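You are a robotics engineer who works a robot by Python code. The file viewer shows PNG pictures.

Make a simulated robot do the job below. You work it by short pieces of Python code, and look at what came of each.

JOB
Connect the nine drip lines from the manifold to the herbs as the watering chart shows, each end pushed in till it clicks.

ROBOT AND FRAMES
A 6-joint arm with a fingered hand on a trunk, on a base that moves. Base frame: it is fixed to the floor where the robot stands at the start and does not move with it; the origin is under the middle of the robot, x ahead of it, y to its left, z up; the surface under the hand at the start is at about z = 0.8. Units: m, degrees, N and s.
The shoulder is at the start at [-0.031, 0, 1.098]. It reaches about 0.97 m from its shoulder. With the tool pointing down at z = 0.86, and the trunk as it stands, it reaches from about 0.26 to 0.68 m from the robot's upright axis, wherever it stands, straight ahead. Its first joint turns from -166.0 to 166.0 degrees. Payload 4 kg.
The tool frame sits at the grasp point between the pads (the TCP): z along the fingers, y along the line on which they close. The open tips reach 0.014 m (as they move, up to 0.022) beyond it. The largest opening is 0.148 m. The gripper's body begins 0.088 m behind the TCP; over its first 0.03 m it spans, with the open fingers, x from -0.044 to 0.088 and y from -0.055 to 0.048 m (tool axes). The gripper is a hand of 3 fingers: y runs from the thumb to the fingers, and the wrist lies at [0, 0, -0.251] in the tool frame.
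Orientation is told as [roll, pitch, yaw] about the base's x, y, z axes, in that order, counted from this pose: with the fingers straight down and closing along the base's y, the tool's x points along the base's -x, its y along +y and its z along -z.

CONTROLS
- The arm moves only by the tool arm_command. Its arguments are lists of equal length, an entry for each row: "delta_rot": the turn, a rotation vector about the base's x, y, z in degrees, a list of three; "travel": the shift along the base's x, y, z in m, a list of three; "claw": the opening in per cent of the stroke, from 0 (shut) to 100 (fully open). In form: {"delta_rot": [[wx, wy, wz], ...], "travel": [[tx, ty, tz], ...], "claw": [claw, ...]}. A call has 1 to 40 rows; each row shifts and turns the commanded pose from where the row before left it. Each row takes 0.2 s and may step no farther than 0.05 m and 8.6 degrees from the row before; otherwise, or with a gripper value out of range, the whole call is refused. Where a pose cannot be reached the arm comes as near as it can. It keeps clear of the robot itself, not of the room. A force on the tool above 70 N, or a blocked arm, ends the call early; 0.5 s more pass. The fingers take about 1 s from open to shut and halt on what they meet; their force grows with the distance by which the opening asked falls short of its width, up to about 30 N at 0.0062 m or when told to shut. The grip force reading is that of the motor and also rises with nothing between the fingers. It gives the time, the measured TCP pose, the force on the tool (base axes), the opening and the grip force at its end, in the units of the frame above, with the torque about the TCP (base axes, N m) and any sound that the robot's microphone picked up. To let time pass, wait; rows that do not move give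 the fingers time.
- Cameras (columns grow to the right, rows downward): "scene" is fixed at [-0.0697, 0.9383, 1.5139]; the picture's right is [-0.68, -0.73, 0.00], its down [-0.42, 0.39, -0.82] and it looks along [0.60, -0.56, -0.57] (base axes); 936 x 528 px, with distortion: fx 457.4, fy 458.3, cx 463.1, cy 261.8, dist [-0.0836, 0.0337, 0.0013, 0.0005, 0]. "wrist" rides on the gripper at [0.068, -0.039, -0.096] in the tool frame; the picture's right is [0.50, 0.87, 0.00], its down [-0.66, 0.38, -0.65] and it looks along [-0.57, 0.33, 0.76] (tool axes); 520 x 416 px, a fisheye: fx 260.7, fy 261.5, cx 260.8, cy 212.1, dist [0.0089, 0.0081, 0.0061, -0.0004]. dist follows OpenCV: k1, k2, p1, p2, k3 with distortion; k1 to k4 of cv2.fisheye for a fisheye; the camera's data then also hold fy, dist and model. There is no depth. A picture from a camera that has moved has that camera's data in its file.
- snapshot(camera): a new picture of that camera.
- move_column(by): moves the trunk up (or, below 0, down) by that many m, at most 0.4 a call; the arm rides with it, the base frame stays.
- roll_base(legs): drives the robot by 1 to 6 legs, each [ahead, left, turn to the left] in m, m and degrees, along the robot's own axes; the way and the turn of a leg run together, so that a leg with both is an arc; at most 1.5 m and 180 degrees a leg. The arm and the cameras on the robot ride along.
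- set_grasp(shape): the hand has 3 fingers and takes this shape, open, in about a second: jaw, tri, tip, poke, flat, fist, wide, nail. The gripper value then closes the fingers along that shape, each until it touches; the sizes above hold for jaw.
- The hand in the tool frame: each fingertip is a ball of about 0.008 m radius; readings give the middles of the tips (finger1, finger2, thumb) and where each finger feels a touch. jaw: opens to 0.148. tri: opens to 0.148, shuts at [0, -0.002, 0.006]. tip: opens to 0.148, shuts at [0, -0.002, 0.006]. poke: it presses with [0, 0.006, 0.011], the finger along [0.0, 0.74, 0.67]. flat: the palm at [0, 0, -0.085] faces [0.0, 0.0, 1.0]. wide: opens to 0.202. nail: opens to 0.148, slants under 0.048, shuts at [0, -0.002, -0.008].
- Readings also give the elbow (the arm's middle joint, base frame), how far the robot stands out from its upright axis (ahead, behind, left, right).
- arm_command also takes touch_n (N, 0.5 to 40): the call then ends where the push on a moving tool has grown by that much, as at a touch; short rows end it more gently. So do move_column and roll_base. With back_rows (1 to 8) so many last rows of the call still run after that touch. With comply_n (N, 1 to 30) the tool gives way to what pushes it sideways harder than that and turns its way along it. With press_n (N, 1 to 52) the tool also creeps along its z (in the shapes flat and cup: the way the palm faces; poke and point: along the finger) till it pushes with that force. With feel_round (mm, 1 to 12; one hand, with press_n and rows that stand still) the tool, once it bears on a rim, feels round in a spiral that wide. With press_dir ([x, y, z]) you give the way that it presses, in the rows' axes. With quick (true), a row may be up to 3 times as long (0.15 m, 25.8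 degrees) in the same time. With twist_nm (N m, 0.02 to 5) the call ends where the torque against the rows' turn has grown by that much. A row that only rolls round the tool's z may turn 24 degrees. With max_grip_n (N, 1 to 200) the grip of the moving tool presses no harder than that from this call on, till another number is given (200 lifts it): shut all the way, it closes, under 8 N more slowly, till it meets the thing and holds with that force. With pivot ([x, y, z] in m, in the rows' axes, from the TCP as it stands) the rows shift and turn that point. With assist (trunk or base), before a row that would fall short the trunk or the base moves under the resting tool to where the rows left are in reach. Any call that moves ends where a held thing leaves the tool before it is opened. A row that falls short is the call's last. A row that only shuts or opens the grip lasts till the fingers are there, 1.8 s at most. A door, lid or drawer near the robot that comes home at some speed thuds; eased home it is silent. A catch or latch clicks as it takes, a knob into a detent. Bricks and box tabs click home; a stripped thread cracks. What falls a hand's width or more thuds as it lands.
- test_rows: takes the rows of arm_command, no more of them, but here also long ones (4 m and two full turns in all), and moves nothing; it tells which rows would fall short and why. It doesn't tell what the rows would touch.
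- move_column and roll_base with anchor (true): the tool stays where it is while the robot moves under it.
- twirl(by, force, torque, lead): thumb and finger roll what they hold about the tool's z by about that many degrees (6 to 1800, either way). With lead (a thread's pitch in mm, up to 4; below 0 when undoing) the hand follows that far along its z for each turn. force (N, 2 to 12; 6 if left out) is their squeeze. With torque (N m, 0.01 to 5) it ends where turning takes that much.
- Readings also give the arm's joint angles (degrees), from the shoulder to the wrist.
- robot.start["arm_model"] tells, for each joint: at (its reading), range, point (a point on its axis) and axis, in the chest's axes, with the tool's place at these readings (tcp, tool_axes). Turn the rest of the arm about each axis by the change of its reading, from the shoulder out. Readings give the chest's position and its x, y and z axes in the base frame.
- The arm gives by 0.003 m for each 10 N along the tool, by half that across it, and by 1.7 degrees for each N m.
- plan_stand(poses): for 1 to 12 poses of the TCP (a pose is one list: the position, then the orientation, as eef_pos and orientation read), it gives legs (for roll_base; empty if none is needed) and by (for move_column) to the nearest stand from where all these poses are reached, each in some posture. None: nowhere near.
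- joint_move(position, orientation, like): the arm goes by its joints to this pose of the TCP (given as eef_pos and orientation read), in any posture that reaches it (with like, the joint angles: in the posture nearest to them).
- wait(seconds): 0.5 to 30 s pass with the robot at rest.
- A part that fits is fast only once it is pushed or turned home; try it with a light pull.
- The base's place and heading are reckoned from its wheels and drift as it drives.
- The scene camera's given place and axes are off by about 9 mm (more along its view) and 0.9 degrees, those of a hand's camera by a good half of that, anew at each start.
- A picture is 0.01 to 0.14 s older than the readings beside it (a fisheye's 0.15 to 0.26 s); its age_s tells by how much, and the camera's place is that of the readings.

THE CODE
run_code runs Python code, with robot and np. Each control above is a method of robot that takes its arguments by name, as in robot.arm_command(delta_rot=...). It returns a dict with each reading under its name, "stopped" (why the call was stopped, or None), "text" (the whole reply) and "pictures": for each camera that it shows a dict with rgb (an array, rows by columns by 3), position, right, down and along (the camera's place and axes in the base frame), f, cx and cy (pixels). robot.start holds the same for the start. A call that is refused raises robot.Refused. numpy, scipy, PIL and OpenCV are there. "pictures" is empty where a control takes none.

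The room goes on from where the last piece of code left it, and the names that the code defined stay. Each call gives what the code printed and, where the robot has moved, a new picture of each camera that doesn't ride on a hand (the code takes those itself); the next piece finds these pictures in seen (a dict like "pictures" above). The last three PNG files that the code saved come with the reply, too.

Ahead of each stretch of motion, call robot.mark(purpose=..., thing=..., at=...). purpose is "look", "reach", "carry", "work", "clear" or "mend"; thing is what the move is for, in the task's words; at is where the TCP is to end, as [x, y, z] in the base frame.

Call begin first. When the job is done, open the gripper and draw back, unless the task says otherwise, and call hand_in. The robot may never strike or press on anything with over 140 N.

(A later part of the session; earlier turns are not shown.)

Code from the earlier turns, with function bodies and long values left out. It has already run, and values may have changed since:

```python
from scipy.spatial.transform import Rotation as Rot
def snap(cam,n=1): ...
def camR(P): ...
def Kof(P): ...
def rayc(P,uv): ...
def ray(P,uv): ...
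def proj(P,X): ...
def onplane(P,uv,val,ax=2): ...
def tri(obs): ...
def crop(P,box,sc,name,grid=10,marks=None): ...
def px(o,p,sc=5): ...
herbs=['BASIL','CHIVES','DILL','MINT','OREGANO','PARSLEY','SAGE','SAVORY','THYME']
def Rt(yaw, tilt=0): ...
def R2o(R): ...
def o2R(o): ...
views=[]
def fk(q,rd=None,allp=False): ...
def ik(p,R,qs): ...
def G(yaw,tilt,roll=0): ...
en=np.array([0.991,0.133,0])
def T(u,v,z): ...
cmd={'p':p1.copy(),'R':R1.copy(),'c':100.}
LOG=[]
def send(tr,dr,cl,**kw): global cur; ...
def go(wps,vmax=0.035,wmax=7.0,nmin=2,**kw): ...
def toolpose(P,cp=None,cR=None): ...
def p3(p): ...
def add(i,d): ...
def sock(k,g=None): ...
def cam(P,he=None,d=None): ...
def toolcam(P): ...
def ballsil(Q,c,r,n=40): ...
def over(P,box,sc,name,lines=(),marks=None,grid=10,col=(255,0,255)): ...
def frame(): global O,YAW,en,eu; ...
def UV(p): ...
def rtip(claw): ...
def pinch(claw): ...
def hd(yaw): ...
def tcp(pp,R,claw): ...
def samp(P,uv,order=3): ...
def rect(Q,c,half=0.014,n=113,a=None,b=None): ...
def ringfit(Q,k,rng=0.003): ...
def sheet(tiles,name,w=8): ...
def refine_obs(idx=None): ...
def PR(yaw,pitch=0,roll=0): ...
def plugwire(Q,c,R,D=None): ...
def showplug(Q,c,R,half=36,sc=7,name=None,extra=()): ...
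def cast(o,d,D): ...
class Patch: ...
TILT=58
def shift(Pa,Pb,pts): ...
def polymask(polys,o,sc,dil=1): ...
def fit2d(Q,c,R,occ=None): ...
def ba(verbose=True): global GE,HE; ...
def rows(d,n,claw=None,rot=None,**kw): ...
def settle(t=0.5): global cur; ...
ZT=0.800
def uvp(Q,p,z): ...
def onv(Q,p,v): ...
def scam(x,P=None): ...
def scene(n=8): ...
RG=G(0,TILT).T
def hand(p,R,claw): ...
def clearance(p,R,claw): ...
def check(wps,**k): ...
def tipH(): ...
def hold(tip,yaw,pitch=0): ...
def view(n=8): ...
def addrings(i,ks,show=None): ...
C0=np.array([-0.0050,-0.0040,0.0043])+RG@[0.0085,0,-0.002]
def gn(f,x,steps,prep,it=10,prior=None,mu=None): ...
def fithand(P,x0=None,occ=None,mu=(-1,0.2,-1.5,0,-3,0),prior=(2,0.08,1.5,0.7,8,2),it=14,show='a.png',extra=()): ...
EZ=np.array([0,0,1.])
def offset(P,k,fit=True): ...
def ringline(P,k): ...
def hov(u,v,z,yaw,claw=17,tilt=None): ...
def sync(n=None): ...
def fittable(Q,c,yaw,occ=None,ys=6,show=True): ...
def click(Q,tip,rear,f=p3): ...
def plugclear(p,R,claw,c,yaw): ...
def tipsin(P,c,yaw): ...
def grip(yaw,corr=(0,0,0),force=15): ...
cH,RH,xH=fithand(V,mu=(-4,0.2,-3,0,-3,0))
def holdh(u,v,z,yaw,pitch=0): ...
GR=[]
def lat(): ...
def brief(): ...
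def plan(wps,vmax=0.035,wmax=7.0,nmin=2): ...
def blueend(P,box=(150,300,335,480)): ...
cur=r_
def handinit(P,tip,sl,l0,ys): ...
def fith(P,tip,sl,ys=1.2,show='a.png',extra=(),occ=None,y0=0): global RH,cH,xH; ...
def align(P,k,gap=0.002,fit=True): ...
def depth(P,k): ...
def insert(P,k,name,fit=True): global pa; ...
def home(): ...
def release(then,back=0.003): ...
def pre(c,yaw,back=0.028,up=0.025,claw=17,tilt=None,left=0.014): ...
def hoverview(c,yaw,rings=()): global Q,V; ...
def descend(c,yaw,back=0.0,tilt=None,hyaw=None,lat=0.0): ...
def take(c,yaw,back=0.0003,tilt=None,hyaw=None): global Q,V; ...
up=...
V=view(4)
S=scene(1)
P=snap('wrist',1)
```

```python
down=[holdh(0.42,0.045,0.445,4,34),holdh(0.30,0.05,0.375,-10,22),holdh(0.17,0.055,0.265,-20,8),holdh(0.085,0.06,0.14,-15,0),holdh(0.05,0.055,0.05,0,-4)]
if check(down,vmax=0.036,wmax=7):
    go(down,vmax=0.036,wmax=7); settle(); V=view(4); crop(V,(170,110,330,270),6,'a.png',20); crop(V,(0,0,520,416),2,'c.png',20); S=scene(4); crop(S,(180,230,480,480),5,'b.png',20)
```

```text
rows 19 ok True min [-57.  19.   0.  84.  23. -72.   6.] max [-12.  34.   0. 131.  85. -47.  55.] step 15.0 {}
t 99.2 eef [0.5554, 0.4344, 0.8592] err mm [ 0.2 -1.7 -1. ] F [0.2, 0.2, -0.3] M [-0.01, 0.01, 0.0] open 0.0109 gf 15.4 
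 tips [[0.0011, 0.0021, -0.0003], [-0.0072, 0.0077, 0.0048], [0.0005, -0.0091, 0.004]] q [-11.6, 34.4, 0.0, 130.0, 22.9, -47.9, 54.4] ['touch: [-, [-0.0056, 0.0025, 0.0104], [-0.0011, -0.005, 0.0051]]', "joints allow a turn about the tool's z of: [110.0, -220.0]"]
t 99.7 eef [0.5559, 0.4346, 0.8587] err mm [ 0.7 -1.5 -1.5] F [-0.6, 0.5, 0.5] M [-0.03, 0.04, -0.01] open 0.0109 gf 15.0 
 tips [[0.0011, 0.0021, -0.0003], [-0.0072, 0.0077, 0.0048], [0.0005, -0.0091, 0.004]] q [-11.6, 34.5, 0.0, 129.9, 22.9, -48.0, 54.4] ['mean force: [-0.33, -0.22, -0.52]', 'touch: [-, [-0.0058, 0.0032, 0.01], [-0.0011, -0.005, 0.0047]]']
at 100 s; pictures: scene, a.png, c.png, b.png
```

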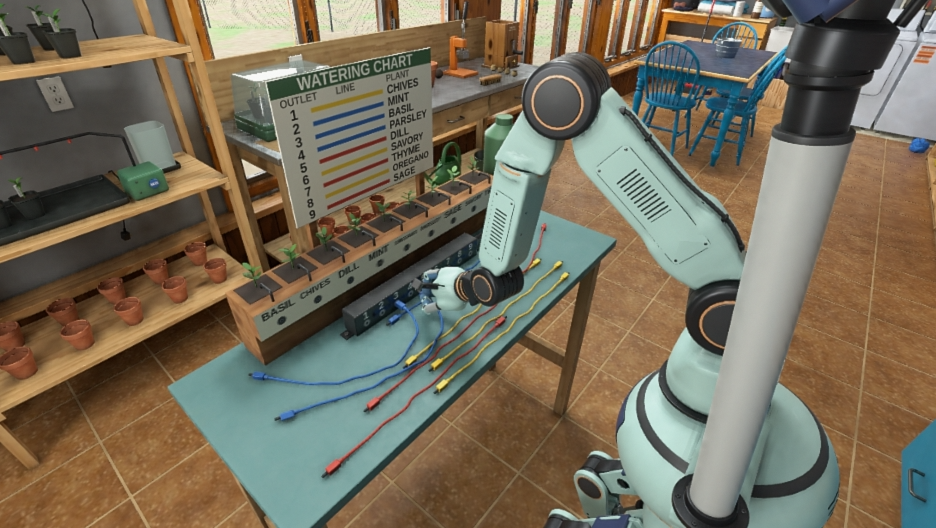

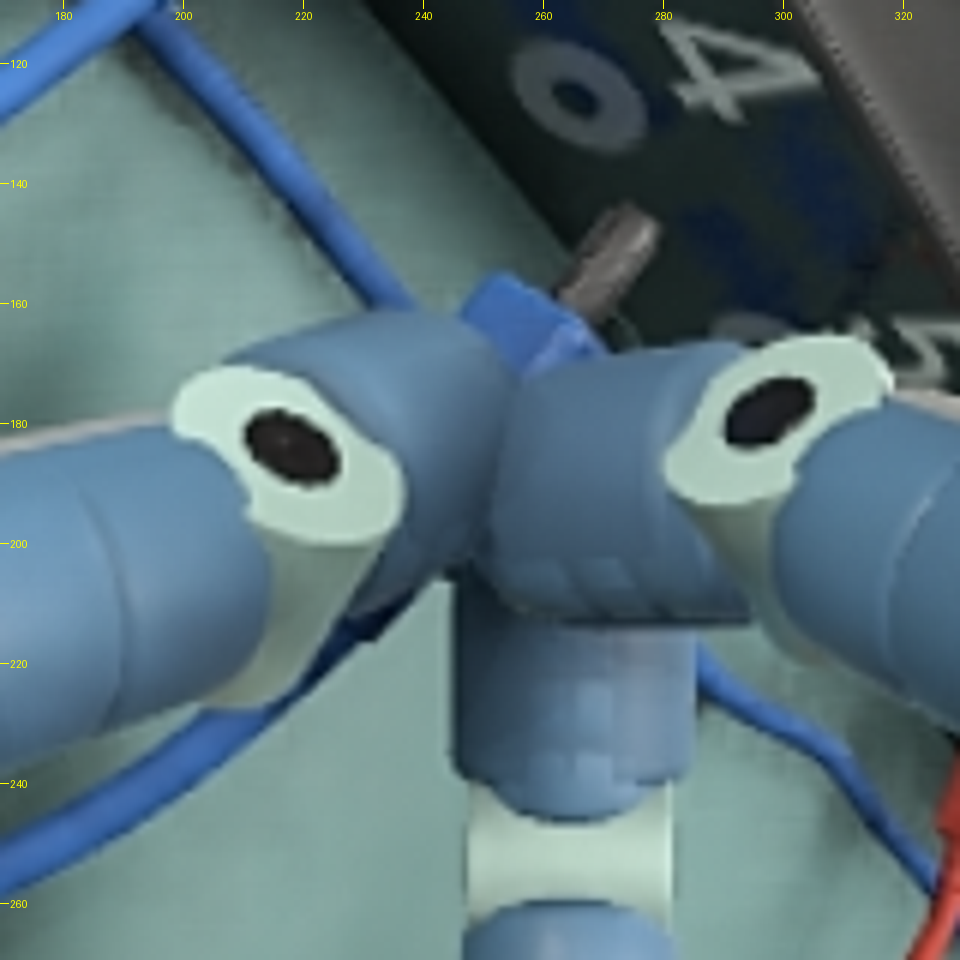

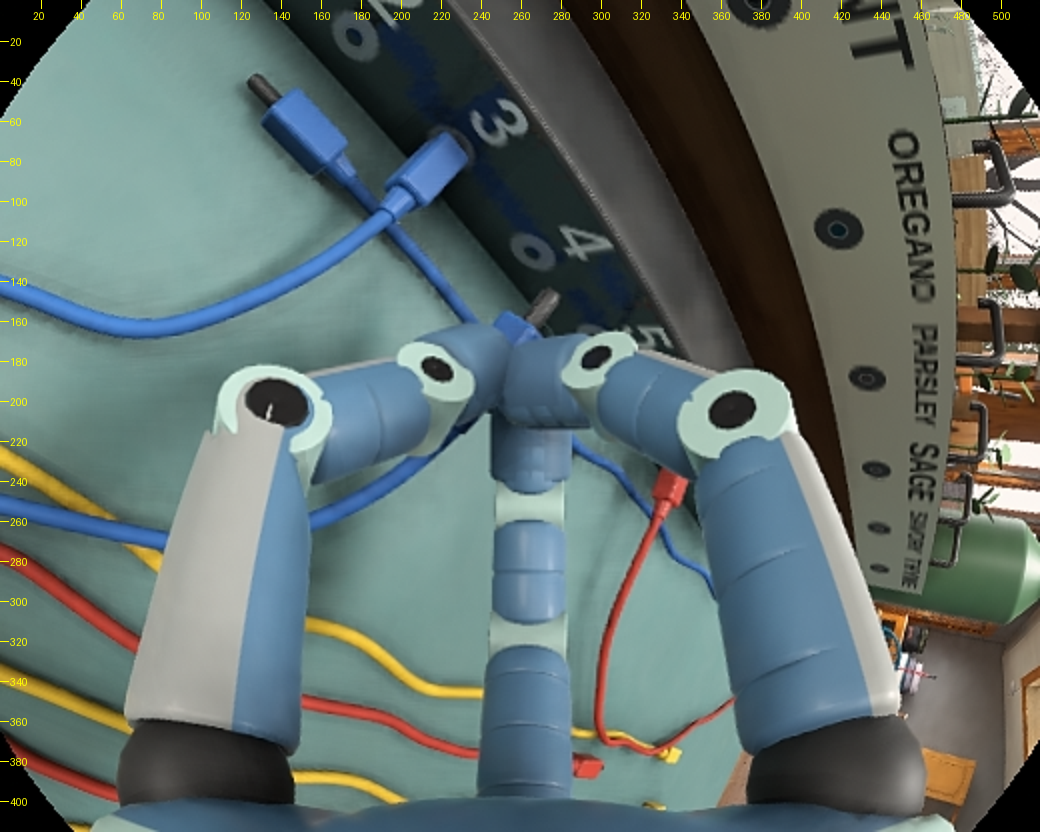

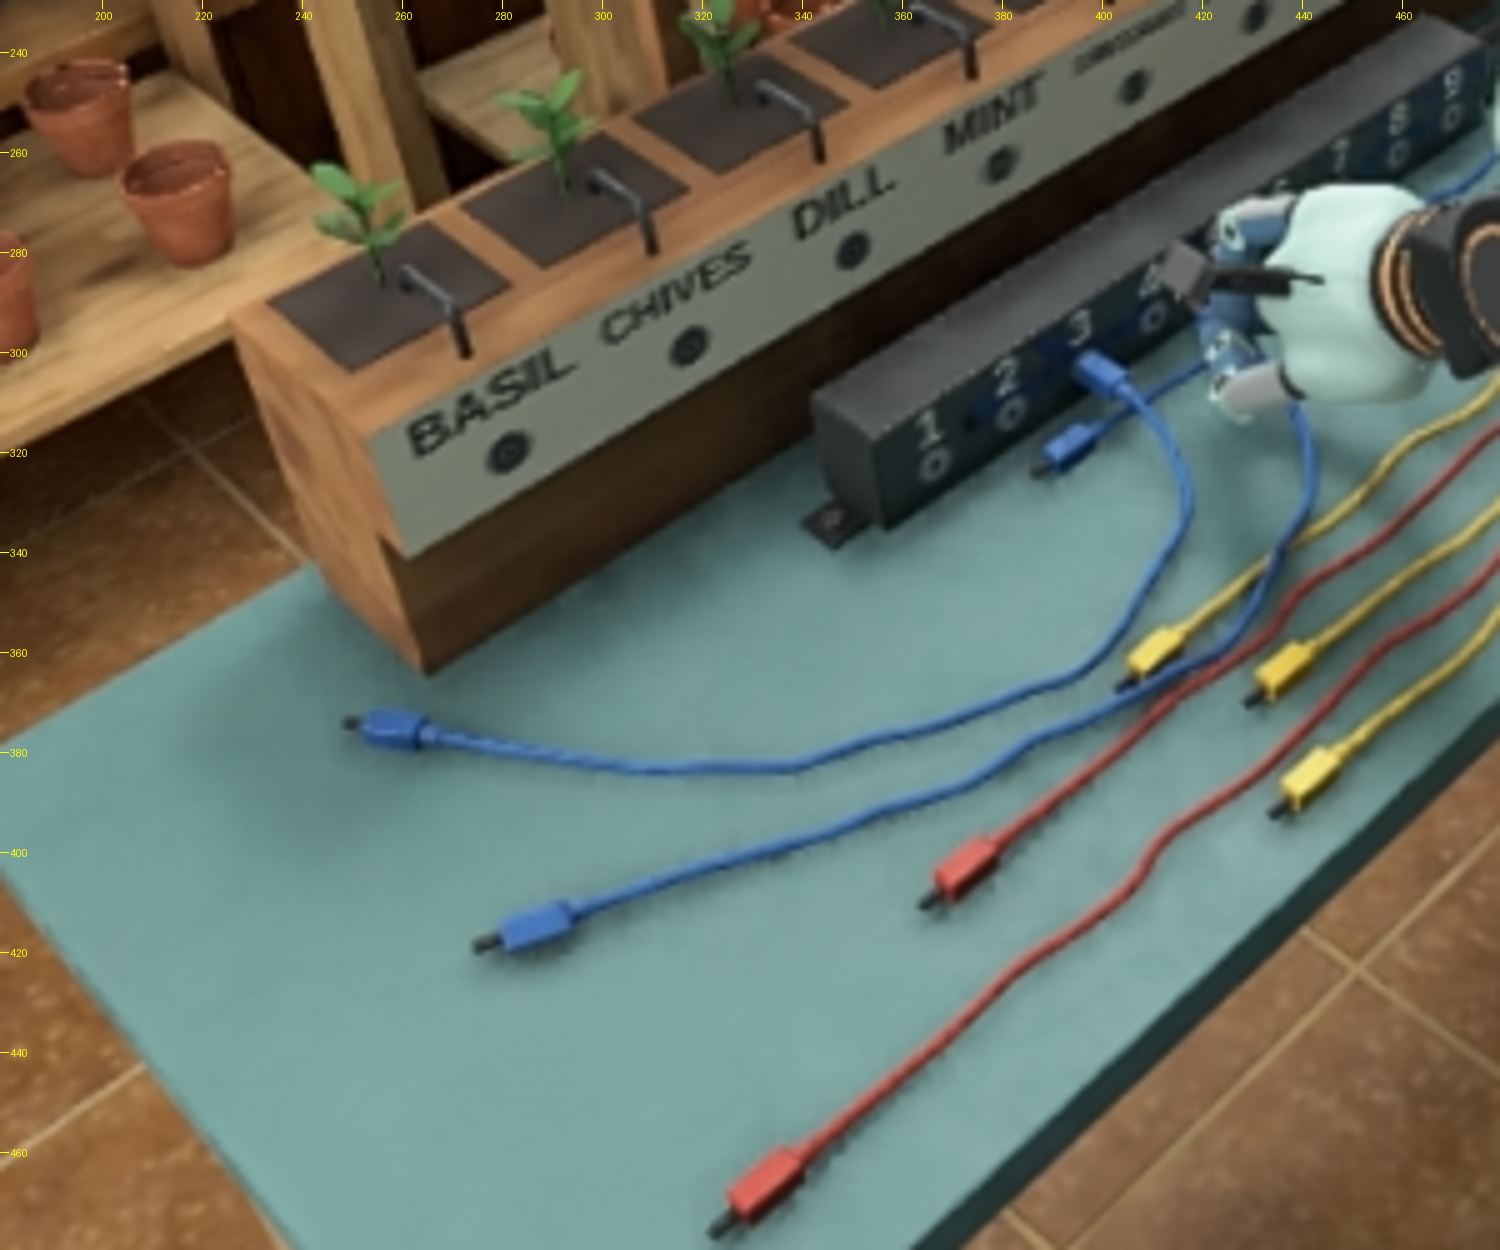

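```python
sync(); TL=50
w=hov(0.027,0.068,0.0125,-15,0,TL); w=(tcp(T(0.027,0.068,0.0135),w[1],8),w[1],0)
robot.mark(purpose='mend',thing='blue drip line, new grip',at=w[0].tolist())
if check([w],vmax=0.014,wmax=4):
    go([w],vmax=0.014,wmax=4,touch_n=4)
    send([[0,0,0.001],[0,0,0.002],[0,0,0.003]],np.zeros((3,3)),[13,19,19]); brief(); settle(); V=view(); Q=cam(V); crop(V,(150,100,350,300),6,'a.png',20); crop(V,(0,0,520,416),2,'b.png',20)
```

```text
rows 5 ok True min [-14.  35.   0. 125.  23. -48.  51.] max [-12.  39.   0. 130.  43. -46.  55.] step 6.0 {'table': 13}
t 102.0 eef [0.5536, 0.4134, 0.8242] err mm [1.  0.6 1.8] F [1.0, -0.2, 2.6] M [0.03, -0.01, -0.02] open 0.0109 gf 14.8 
 tips [[0.0019, 0.0007, -0.0002], [-0.0072, 0.0077, 0.0048], [0.0005, -0.0091, 0.004]] q [-14.5, 39.1, 0.0, 124.8, 43.3, -45.8, 51.2] ['touch: [-, [-0.0065, 0.0027, 0.01], [-0.0008, -0.0053, 0.0063]]', "joints allow a turn about the tool's z of: [120.0, -220.0]"]
t 103.1 eef [0.5545, 0.412, 0.8283] err mm [ 1.9 -0.8 -0.1] F [-0.5, 0.2, -0.3] M [0.02, 0.03, -0.01] open 0.028 gf 0.1 
 tips [[0.0191, 0.0106, 0.0064], [-0.0197, 0.0114, 0.006], [-0.0006, -0.0217, 0.0054]] q [-14.4, 38.3, 0.0, 124.9, 43.7, -45.3, 50.4] ["joints allow a turn about the tool's z of: [120.0, -220.0]"]
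t 103.6 eef [0.5545, 0.4121, 0.8284] err mm [ 1.9 -0.7 -0. ] F [-0.4, 0.0, 0.2] M [0.0, 0.02, 0.02] open 0.0282 gf 0.1 
 tips [[0.0191, 0.0106, 0.0064], [-0.0188, 0.0111, 0.0065], [-0.0006, -0.0217, 0.0054]] q [-14.4, 38.3, 0.0, 124.9, 43.7, -45.3, 50.4] ['mean force: [0.26, 0.22, -0.17]']
at 104 s; pictures: scene, a.png, b.png
```

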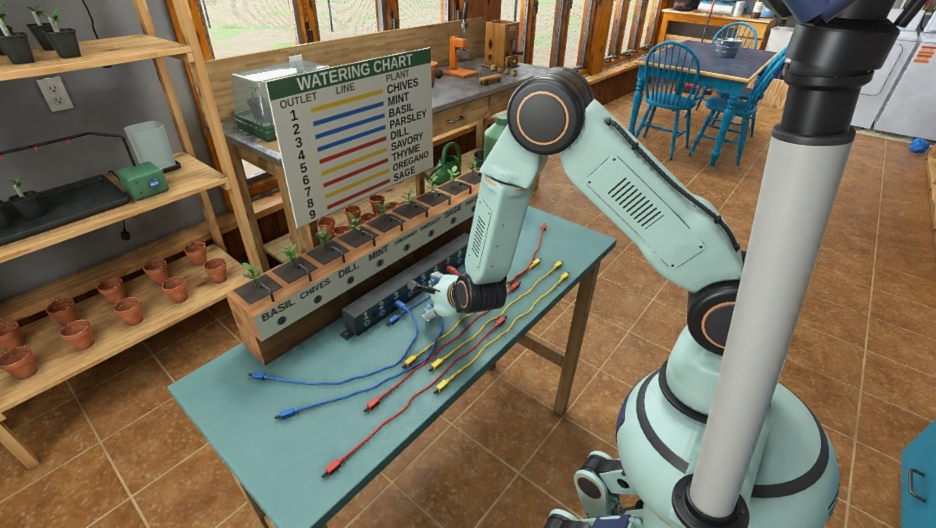

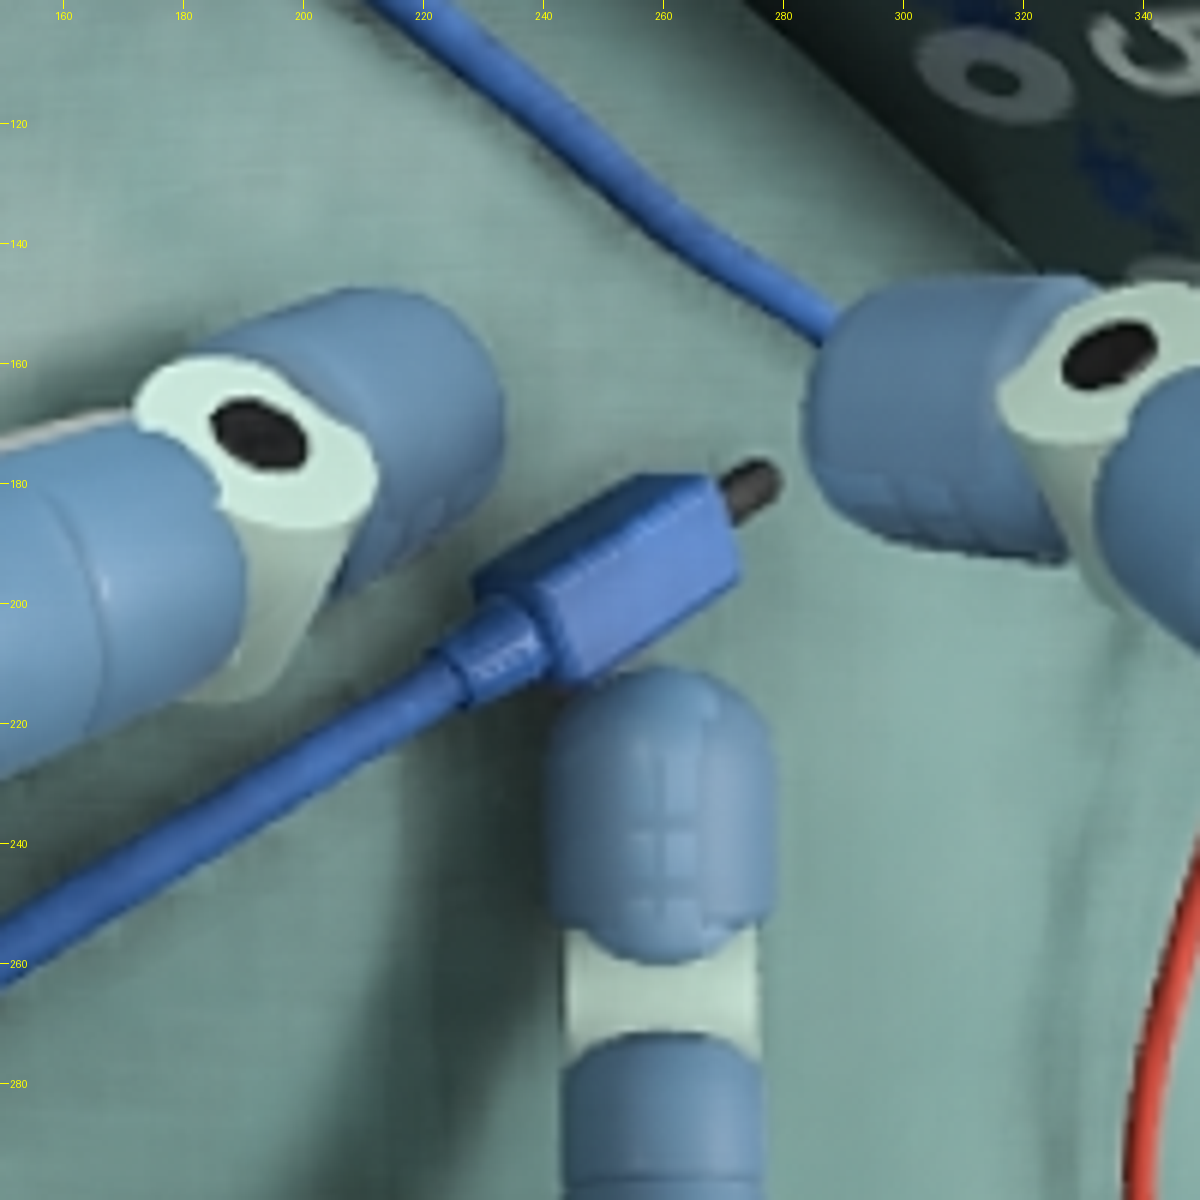

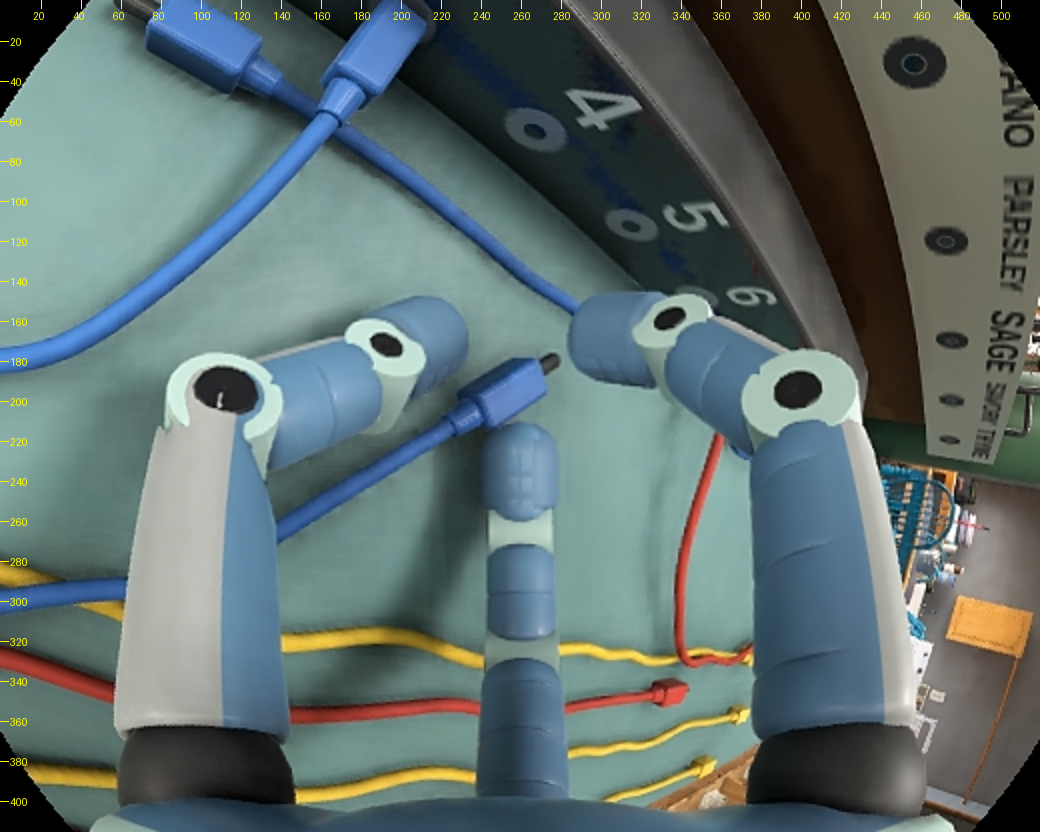

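```python
addrings(len(views)-1,[4,5,'OREGANO','PARSLEY','SAGE']); ba(False); Q=cam(V)
c,yaw=click(Q,(770,470),(448,675),lambda p:px((150,100),p,6)); c,yaw,t=fittable(Q,c,yaw); t.save('a.png')
def grip(yaw,corr=(0,0,0),force=15):
    d=PR(yaw)@np.array(corr)*1e-3
    send([d*0.8+[0,0,-0.0011],d*0.2+[0,0,-0.0008],[0,0,0],[0,0,0],[0,0,0]],np.zeros((5,3)),[14.5,12,0,0,0],max_grip_n=force); brief()
    t=(np.array(cur['fingertips'])-C0)@RG*1e3; print('tips in grip frame',t.round(1).tolist(),'side tips height difference',round(t[1,2]-t[2,2],1))
def take(c,yaw,back=-0.0003,tilt=None,hyaw=None,via=None):
    global V,Q
    sync(); hy=yaw if hyaw is None else hyaw; R=G(hy,TILT if tilt is None else tilt)
    g=np.array(c)-(0.0065+back)*hd(yaw); g[2]=ZT+0.0094
    p=tcp(g,R,17); wp=(via or [])+[(p-0.004*hd(yaw)+EZ*0.013,R,17),(p,R,17)]
    if not check(wp,vmax=0.011,wmax=5): return False
    go(wp,vmax=0.011,wmax=5); settle(); V=view(); Q=cam(V)
    c2,y2,t=fittable(Q,c,yaw); m=tipsin(V,c2,y2)[1:].mean(0)
    over(V,(180,130,330,260),5,'c.png',plugwire(Q,c2,PR(y2)),grid=20)
    corr=np.array([-(6.5+back*1e3)-m[0],-m[1],2.9-m[2]]); corr[2]=np.clip(corr[2],-1.3,0.7); LAST[:]=[c2,y2,corr]
    if np.abs(corr).max()>3.5 or np.linalg.norm(cur['mean force'])>1.5: print('NOT closing',corr); return False
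    GR.clear(); grip(y2,corr); return True
LAST=[]
take(c,yaw,tilt=52,via=[(cmd['p']+EZ*0.008,G(-25,51),17)]); V=view(4); crop(V,(180,130,330,260),5,'b.png',20)
```

```text
4 [-0.37 -0.31]; 5 [-0.44 -0.31]; OREGANO [-0.36 -0.29]; PARSLEY [-0.67 -0.09]; SAGE [-0.94  0.05]; 
plug uv [0.0123 0.0617 0.0057] yaw -35.0 dx [-0.97  0.08  0.09] rms 0.53
rows 7 ok True min [-20.  38.   0. 115.  44. -50.  42.] max [-14.  43.   0. 125.  74. -45.  50.] step 8.0 {'table': 8}
t 105.3 eef [0.5567, 0.4031, 0.8204] err mm [-0.1  1.5 -0.5] F [0.3, 0.1, 3.1] M [0.05, -0.04, 0.0] open 0.0254 gf 0.1 
 tips [[0.0176, 0.0098, 0.0063], [-0.0185, 0.0109, 0.0059], [-0.0004, -0.0202, 0.0051]] q [-19.5, 43.1, 0.0, 115.4, 72.4, -49.8, 43.0] ['touch: [-, -, [-0.0057, -0.021, 0.0137]]', "joints allow a turn about the tool's z of: [130.0, -210.0]"]
t 105.8 eef [0.5562, 0.4027, 0.8207] err mm [-0.6  1.1 -0.2] F [0.9, -0.3, 1.8] M [0.02, -0.06, -0.03] open 0.0249 gf 0.0 
 tips [[0.0176, 0.0098, 0.0063], [-0.0185, 0.0109, 0.0059], [0.0003, -0.0201, 0.0061]] q [-19.4, 43.0, 0.0, 115.5, 72.3, -49.8, 43.1] ['mean force: [0.13, 0.22, 2.36]', 'touch: [-, -, [-0.0048, -0.0213, 0.0145]]']
plug uv [0.011  0.0632 0.0057] yaw -42.7 dx [-1.25 -1.48 -7.66] rms 0.76
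tips in plug frame [[11.0, 4.5, 27.0], [-5.4, -16.9, 3.0], [-9.7, 19.1, 3.5]] mid [-7.5  1.1  3.2]
NOT closing [ 1.3343 -1.0858 -0.3384]
at 106 s; pictures: scene, a.png, c.png, b.png
```

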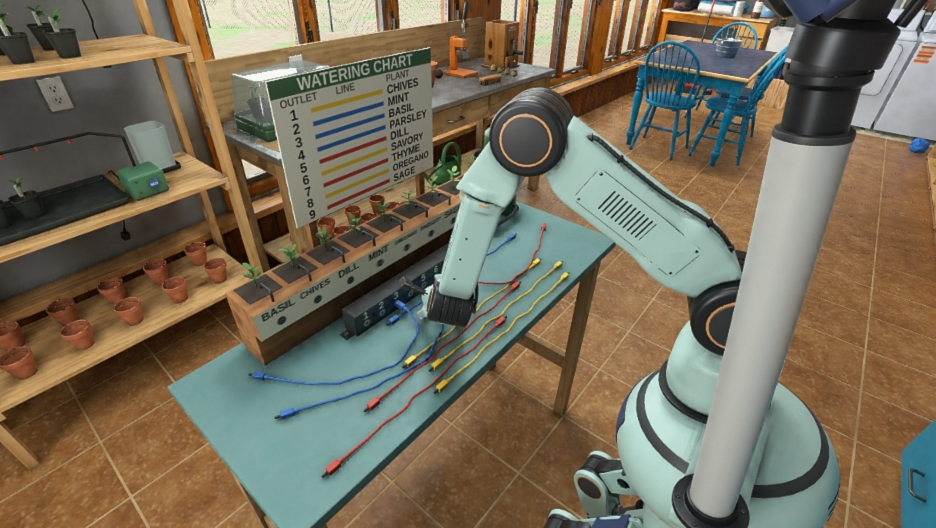

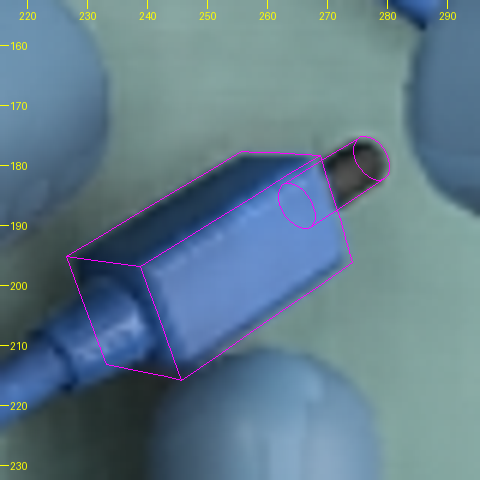

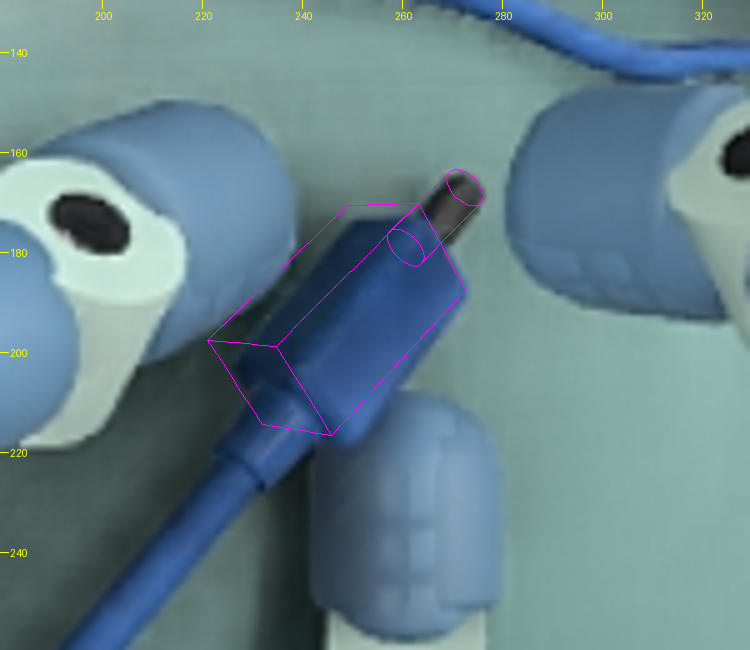

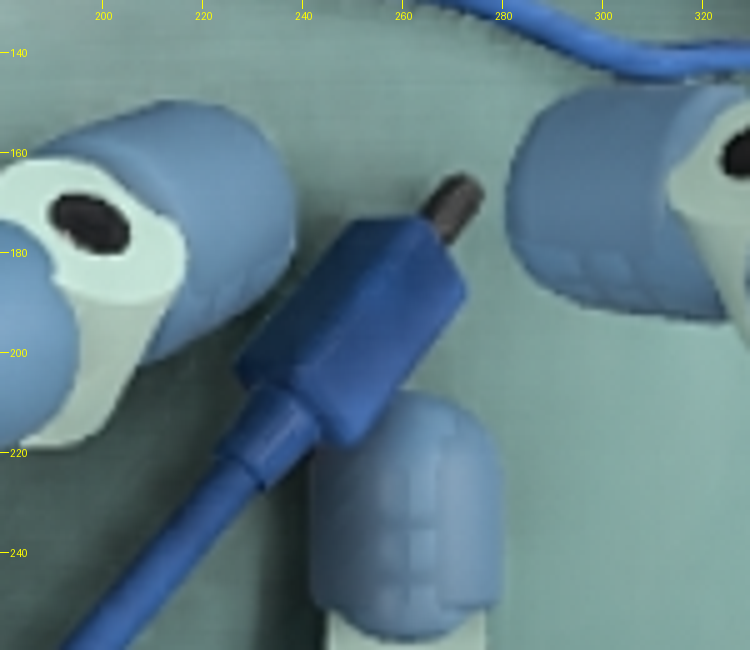

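```python
Q=cam(V); c,yaw=click(Q,(465,185),(238,470),lambda p:px((180,130),p,5)); c,yaw,t=fittable(Q,c,yaw,ys=2); m=tipsin(V,c,yaw)[1:].mean(0)
corr=np.array([-6.2-m[0],-m[1]*0.7,0.5]); print(corr)
rows(PR(yaw)@(corr*1e-3),2,rot=[0,0,np.clip(yaw+35,-6,6)*0.8]); GR.clear(); grip(yaw,(0,0,0))
robot.mark(purpose='carry',thing='blue drip line to outlet 4',at=(sock(4)-0.03*en+[0,0,0.012]).tolist())
V=view(4); crop(V,(200,130,300,230),8,'b.png',10)
```

```text
plug uv [0.0091 0.0648 0.0057] yaw -37.1 dx [-0.79 -0.02 -0.17] rms 0.4
tips in plug frame [[11.3, 5.9, 27.0], [-7.0, -13.8, 3.0], [-7.9, 22.4, 3.5]] mid [-7.4  4.3  3.2]
[ 1.2476 -3.0262  0.5   ]
t 106.7 eef [0.5548, 0.3982, 0.8218] err mm [-1.2 -0.2  0.4] F [-0.7, 1.0, 1.1] M [0.01, 0.0, 0.0] open 0.0255 gf 0.0 
 tips [[0.0176, 0.0098, 0.0063], [-0.0185, 0.0109, 0.0059], [0.0001, -0.0227, 0.0053]] q [-19.4, 42.9, 0.0, 115.2, 74.1, -50.0, 42.7] ['touch: [-, -, [-0.0049, -0.0244, 0.0147]]', "joints allow a turn about the tool's z of: [130.0, -210.0]"]
t 108.4 eef [0.5541, 0.3986, 0.82] err mm [-1.9  0.2  0.5] F [-0.2, 0.0, 0.1] M [0.0, -0.02, 0.0] open 0.0147 gf 12.0 
 tips [[0.0018, -0.0003, -0.0005], [-0.0091, 0.0083, 0.0036], [0.0, -0.0125, 0.005]] q [-19.4, 43.2, 0.0, 115.1, 74.1, -50.1, 42.9] ['mean force: [-0.14, 0.14, 0.35]', 'touch: [-, [-0.0061, 0.0024, 0.0039], [-0.0018, -0.0071, 0.004]]', "joints allow a turn about the tool's z of: [130.0, -210.0]"]
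tips in grip frame [[-8.5, 0.2, 11.1], [-7.7, -12.7, 4.6], [-7.9, 9.9, 1.7]] side tips height difference 2.9
at 108 s; pictures: scene, b.png
```

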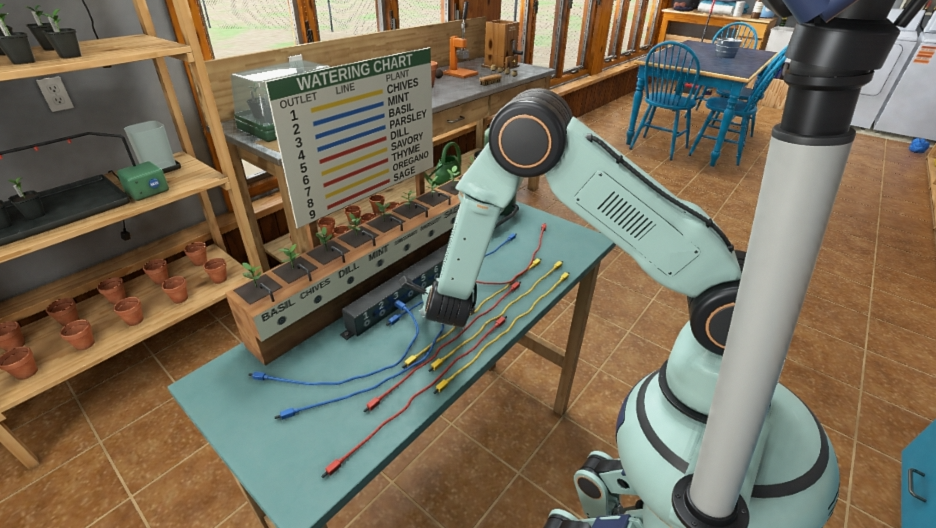

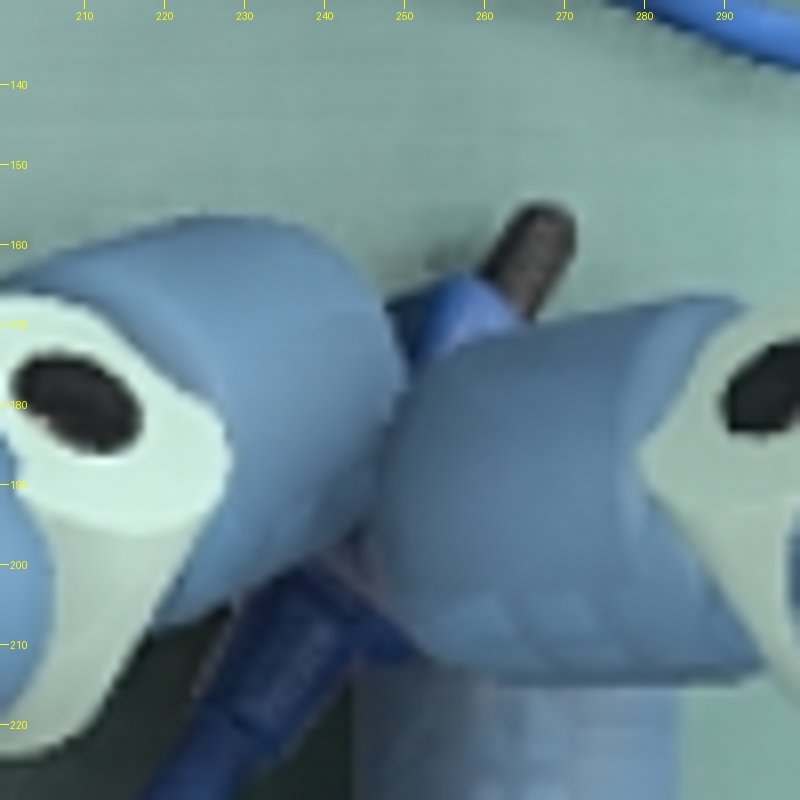

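```python
GR.append((cur['fingertips'],cur['touch']))
fith(V,(267.8,158.5),(229,221),show=None)
def hold(tip,yaw,pitch=0):
    R0=G(yaw,TILT); a=R0@RH[:,0]; b=PR(yaw,pitch)[:,0]; ax=np.cross(a,b); R=Rot.from_rotvec(ax/np.linalg.norm(ax)*np.arcsin(np.linalg.norm(ax))).as_matrix()@R0
    return (np.array(tip)-R@tipH(),R,0)
def preview(k):
    global V,S
    settle(); V=view(); over(V,(205,125,305,235),9,'b.png',ringline(V,k)); over(V,(0,0,520,416),2,'a.png',[],marks=proj(cam(V),[sock(j) for j in list(range(1,10))+herbs]),grid=20)
sync(); wp=[hold(T(0.015,0.036,0.022),-25,-3),hold(sock(4)-0.013*en,YAW)]
if check(wp,vmax=0.02,wmax=6): go(wp,vmax=0.02,wmax=6); preview(4)
```

```text
lat -1.16 init [-2.3 -0.9 -1.3  2.   0.8  0. ] inhand [-1.61 -0.98 -2.61  1.17  2.59 -0.66] rms 0.61 tip [21.17 -0.51 -1.58] px [[268.2 158.3]]
rows 8 ok True min [-20.  39.   0. 115.  12. -51.  43.] max [ -8.  43.   0. 127.  74. -48.  57.] step 11.0 {'manifold': 22, 'table': 9}
t 110.4 eef [0.5781, 0.4343, 0.834] err mm [ 1.9  0.6 -0.5] F [0.8, 0.2, -0.3] M [-0.01, -0.01, 0.0] open 0.0135 gf 15.0 
 tips [[0.0009, -0.0009, -0.0009], [-0.0088, 0.0066, 0.0038], [0.0007, -0.0141, 0.0045]] q [-7.8, 39.7, 0.0, 126.3, 12.2, -50.3, 56.8] ['touch: [-, [-0.007, 0.002, 0.0044], [-0.0027, -0.0087, 0.0044]]', "joints allow a turn about the tool's z of: [110.0, -230.0]"]
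t 110.9 eef [0.5779, 0.4342, 0.8339] err mm [ 1.7  0.5 -0.6] F [-0.2, 0.1, -0.5] M [-0.04, 0.0, 0.0] open 0.0136 gf 15.0 
 tips [[0.0009, -0.0009, -0.0009], [-0.0088, 0.0066, 0.0038], [0.0007, -0.0141, 0.0045]] q [-7.7, 39.7, 0.0, 126.3, 12.2, -50.3, 56.9] ['mean force: [0.09, -0.25, -0.15]', 'touch: [-, [-0.007, 0.0022, 0.004], [-0.0018, -0.0089, 0.0049]]']
at 111 s; pictures: scene, b.png, a.png
```

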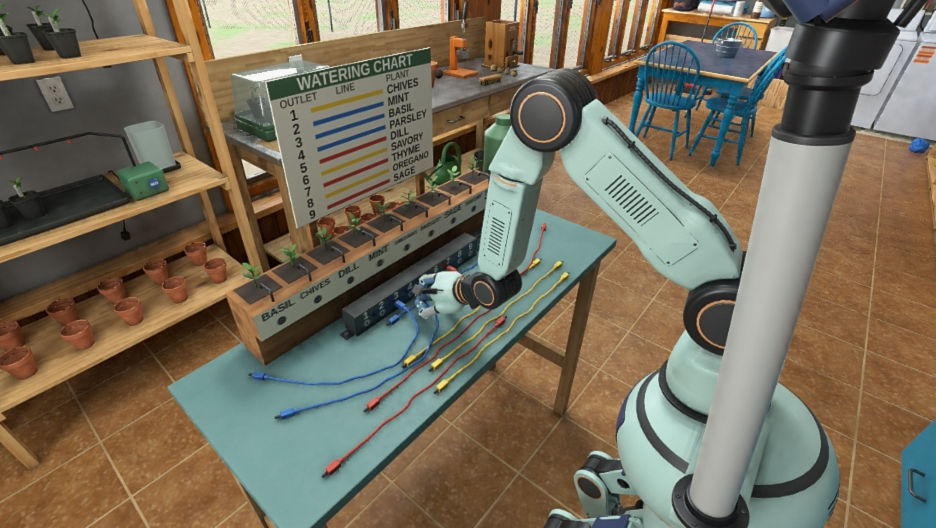

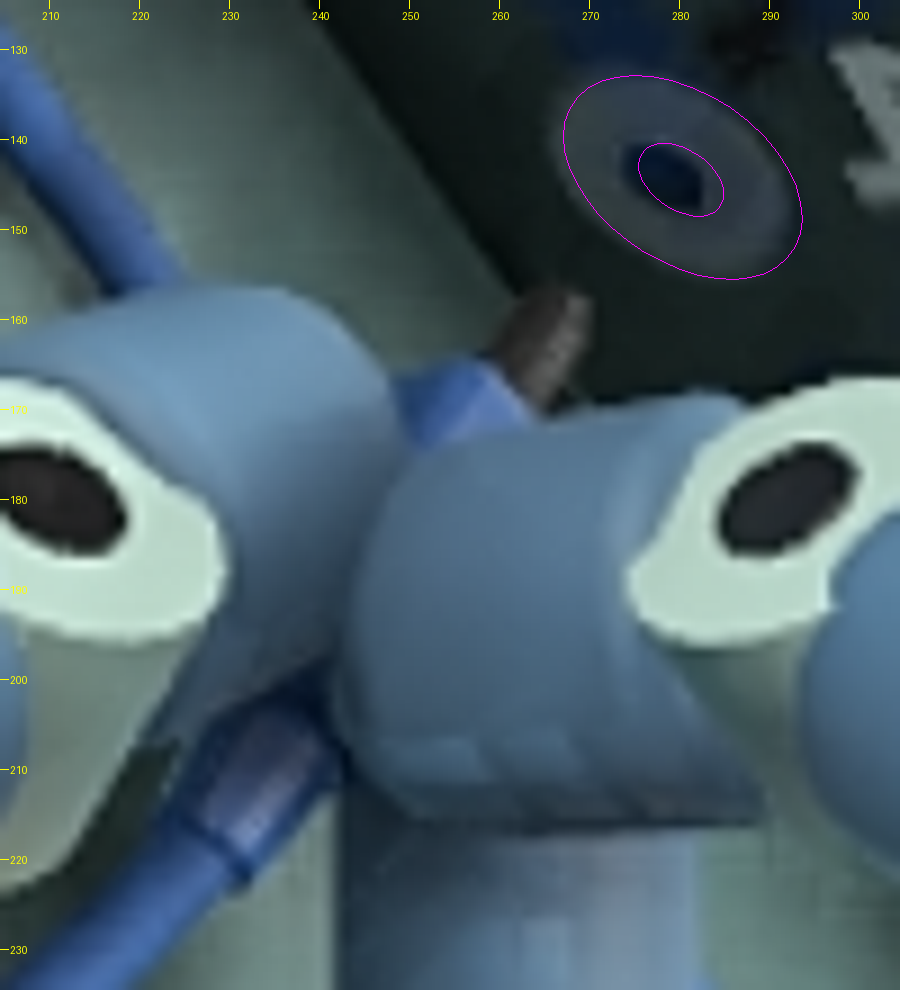

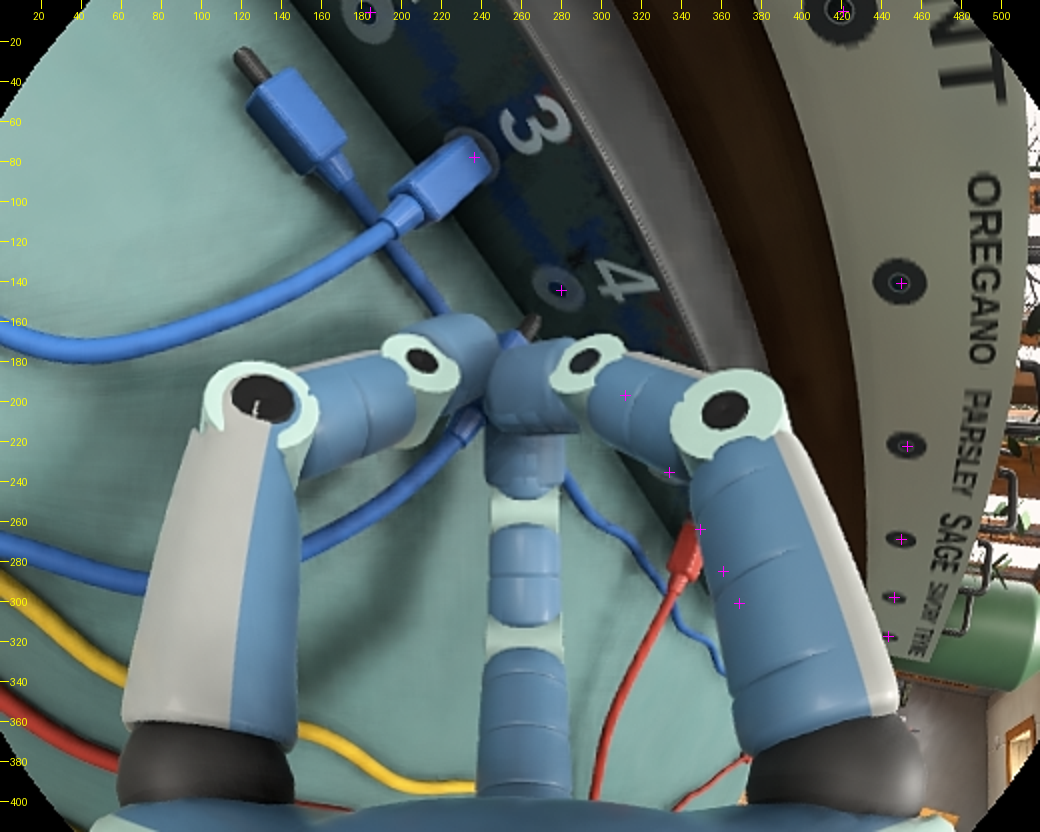

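```python
def plugin(k,name,tip,sl,rings,**kw):
    global V
    addrings(len(views)-1,[k]+rings); ba(False); fith(V,tip,sl,extra=ringline(V,k),**kw); o=offset(V,k)
    if abs(o[1])>0.006 or abs(o[2])>0.006: print('too far off'); return False
    n0=len(LOG); dep=insert(V,k,name)
    if dep>0.003: home()
    ok=any('snap' in t or 'click' in t for t in LOG[n0:]); print('SNAP' if ok else 'no snap')
    V=view(2); over(V,(205,125,305,235),7,'b.png',ringline(V,k)); return ok
del GR[0]
ok=plugin(4,'blue drip line into outlet 4',(266.3,160.0),(227.8,218.8),['OREGANO','PARSLEY','SAGE','SAVORY'])
```

```text
4 [ 0.31 -1.04]; OREGANO [ 0.36 -0.7 ]; PARSLEY [-0.04 -0.61]; SAGE [-0.31 -0.6 ]; SAVORY [-0.98 -0.59]; 
lat -0.06 init [-2.4 -0.2 -1.4 -0.8 -1.9  0. ] inhand [-2.9  -0.07 -1.81 -0.11  0.55 -0.37] rms 0.44 tip [19.9  -0.12 -1.59] px [[266.7 159.5]]
socket 4 - tip (in,left,up) mm [13.31 -0.36  0.56] ring res [ 0.   -0.   -0.02] plug yaw -1.4 pitch -2.3
shift [ 9.9  0.1 -0.6] turn [ 0.3 -2.3  1.4]
t 113.3 eef [0.5938, 0.4345, 0.8346] err mm [-0.2 -0.1  0.6] F [-4.4, 1.7, 1.3] M [0.02, 0.01, 0.01] open 0.0138 gf 14.9 
 tips [[0.0, -0.0014, -0.0012], [-0.0102, 0.006, 0.0039], [0.0007, -0.0141, 0.0045]] q [-6.3, 41.3, 0.0, 124.0, 8.6, -51.4, 57.7] ['touch: [-, [-0.0068, 0.0009, 0.0035], [-0.0021, -0.0091, 0.0046]]', "joints allow a turn about the tool's z of: [110.0, -230.0]"]
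depth about 4.0
t 115.3 eef [0.6005, 0.4354, 0.8357] err mm [-4.7 -0.5  1.7] F [-10.5, 0.1, 3.0] M [0.02, 0.07, 0.03] open 0.0139 gf 14.8 
 tips [[0.0002, -0.0008, -0.0016], [-0.0094, 0.005, 0.0035], [0.0007, -0.0141, 0.0045]] q [-6.2, 41.4, 0.0, 122.6, 8.6, -50.0, 57.5] ['touch: [-, [-0.0068, 0.0008, 0.0037], [-0.0025, -0.0095, 0.0051]]', "joints allow a turn about the tool's z of: [110.0, -230.0]", 'heard: snap']
depth about 10.7
SNAP
at 115 s; pictures: scene, a.png, b.png
```

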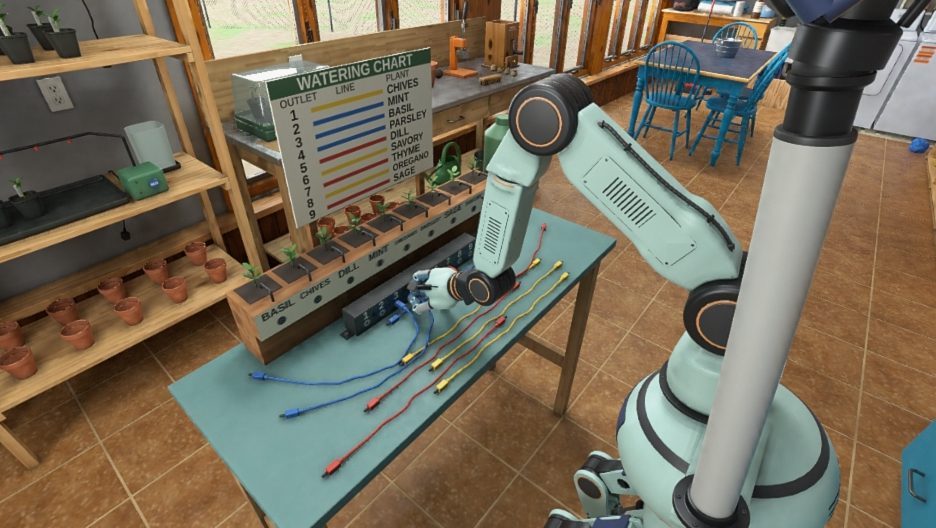

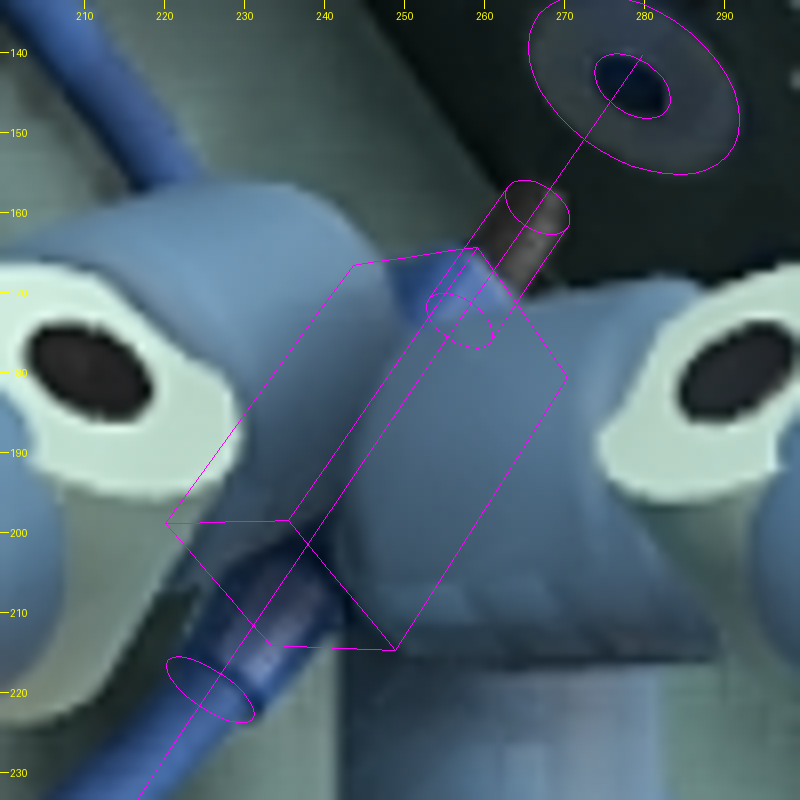

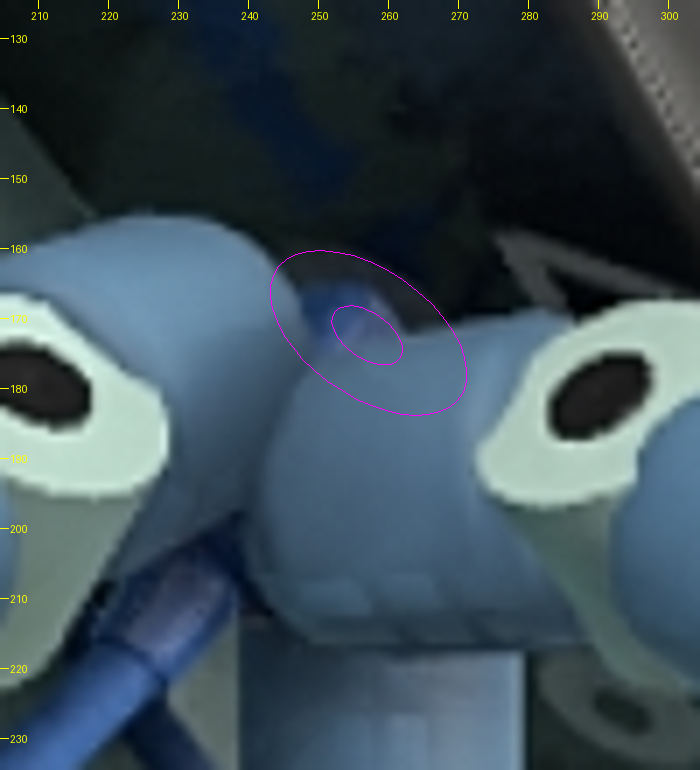

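```python
c=T(-0.159,0.163,0.0057); yaw=YAW-90
robot.mark(purpose='reach',thing='red drip line, right end',at=pre(c,yaw,0,0,left=0)[0].tolist())
if release([hov(0.02,0.07,0.075,-10,tilt=56),hov(-0.07,0.13,0.075,-60,tilt=52),pre(c,yaw,tilt=50,up=0.028)]):
    c,yaw=hoverview(c,yaw); S=scene(); crop(S,(230,210,590,490),4,'c.png',20)
```

```text
rows 15 ok True min [-17.  31.   0. 108.   8. -62.  34.] max [ -7.  42.   0. 131. 114. -49.  59.] step 10.0 {'manifold': 14}
t 119.6 eef [0.4903, 0.2498, 0.8472] err mm [ 0.5 -1.5 -1.1] F [-1.1, -1.0, 0.1] M [-0.04, 0.02, -0.01] open 0.0264 gf 0.0 
 tips [[0.0164, 0.0099, 0.0052], [-0.0183, 0.0104, 0.0057], [0.0, -0.0212, 0.0071]] q [-7.6, 40.5, 0.0, 108.3, 114.4, -57.8, 33.5] ["joints allow a turn about the tool's z of: [140.0, -200.0]"]
t 120.1 eef [0.4904, 0.25, 0.8471] err mm [ 0.6 -1.3 -1.2] F [-0.5, -0.7, -0.1] M [0.05, 0.0, -0.03] open 0.0264 gf 0.1 
 tips [[0.0164, 0.0099, 0.0052], [-0.0183, 0.0104, 0.0057], [0.0, -0.0212, 0.0071]] q [-7.6, 40.5, 0.0, 108.4, 114.3, -57.8, 33.5] ['mean force: [0.26, 0.2, -0.57]']
plug uv [-0.1593  0.1632  0.0057] yaw -82.9 dx [-0.2  -0.34  0.58] rms 0.4
at 120 s; pictures: scene, a.png, b.png, c.png
```

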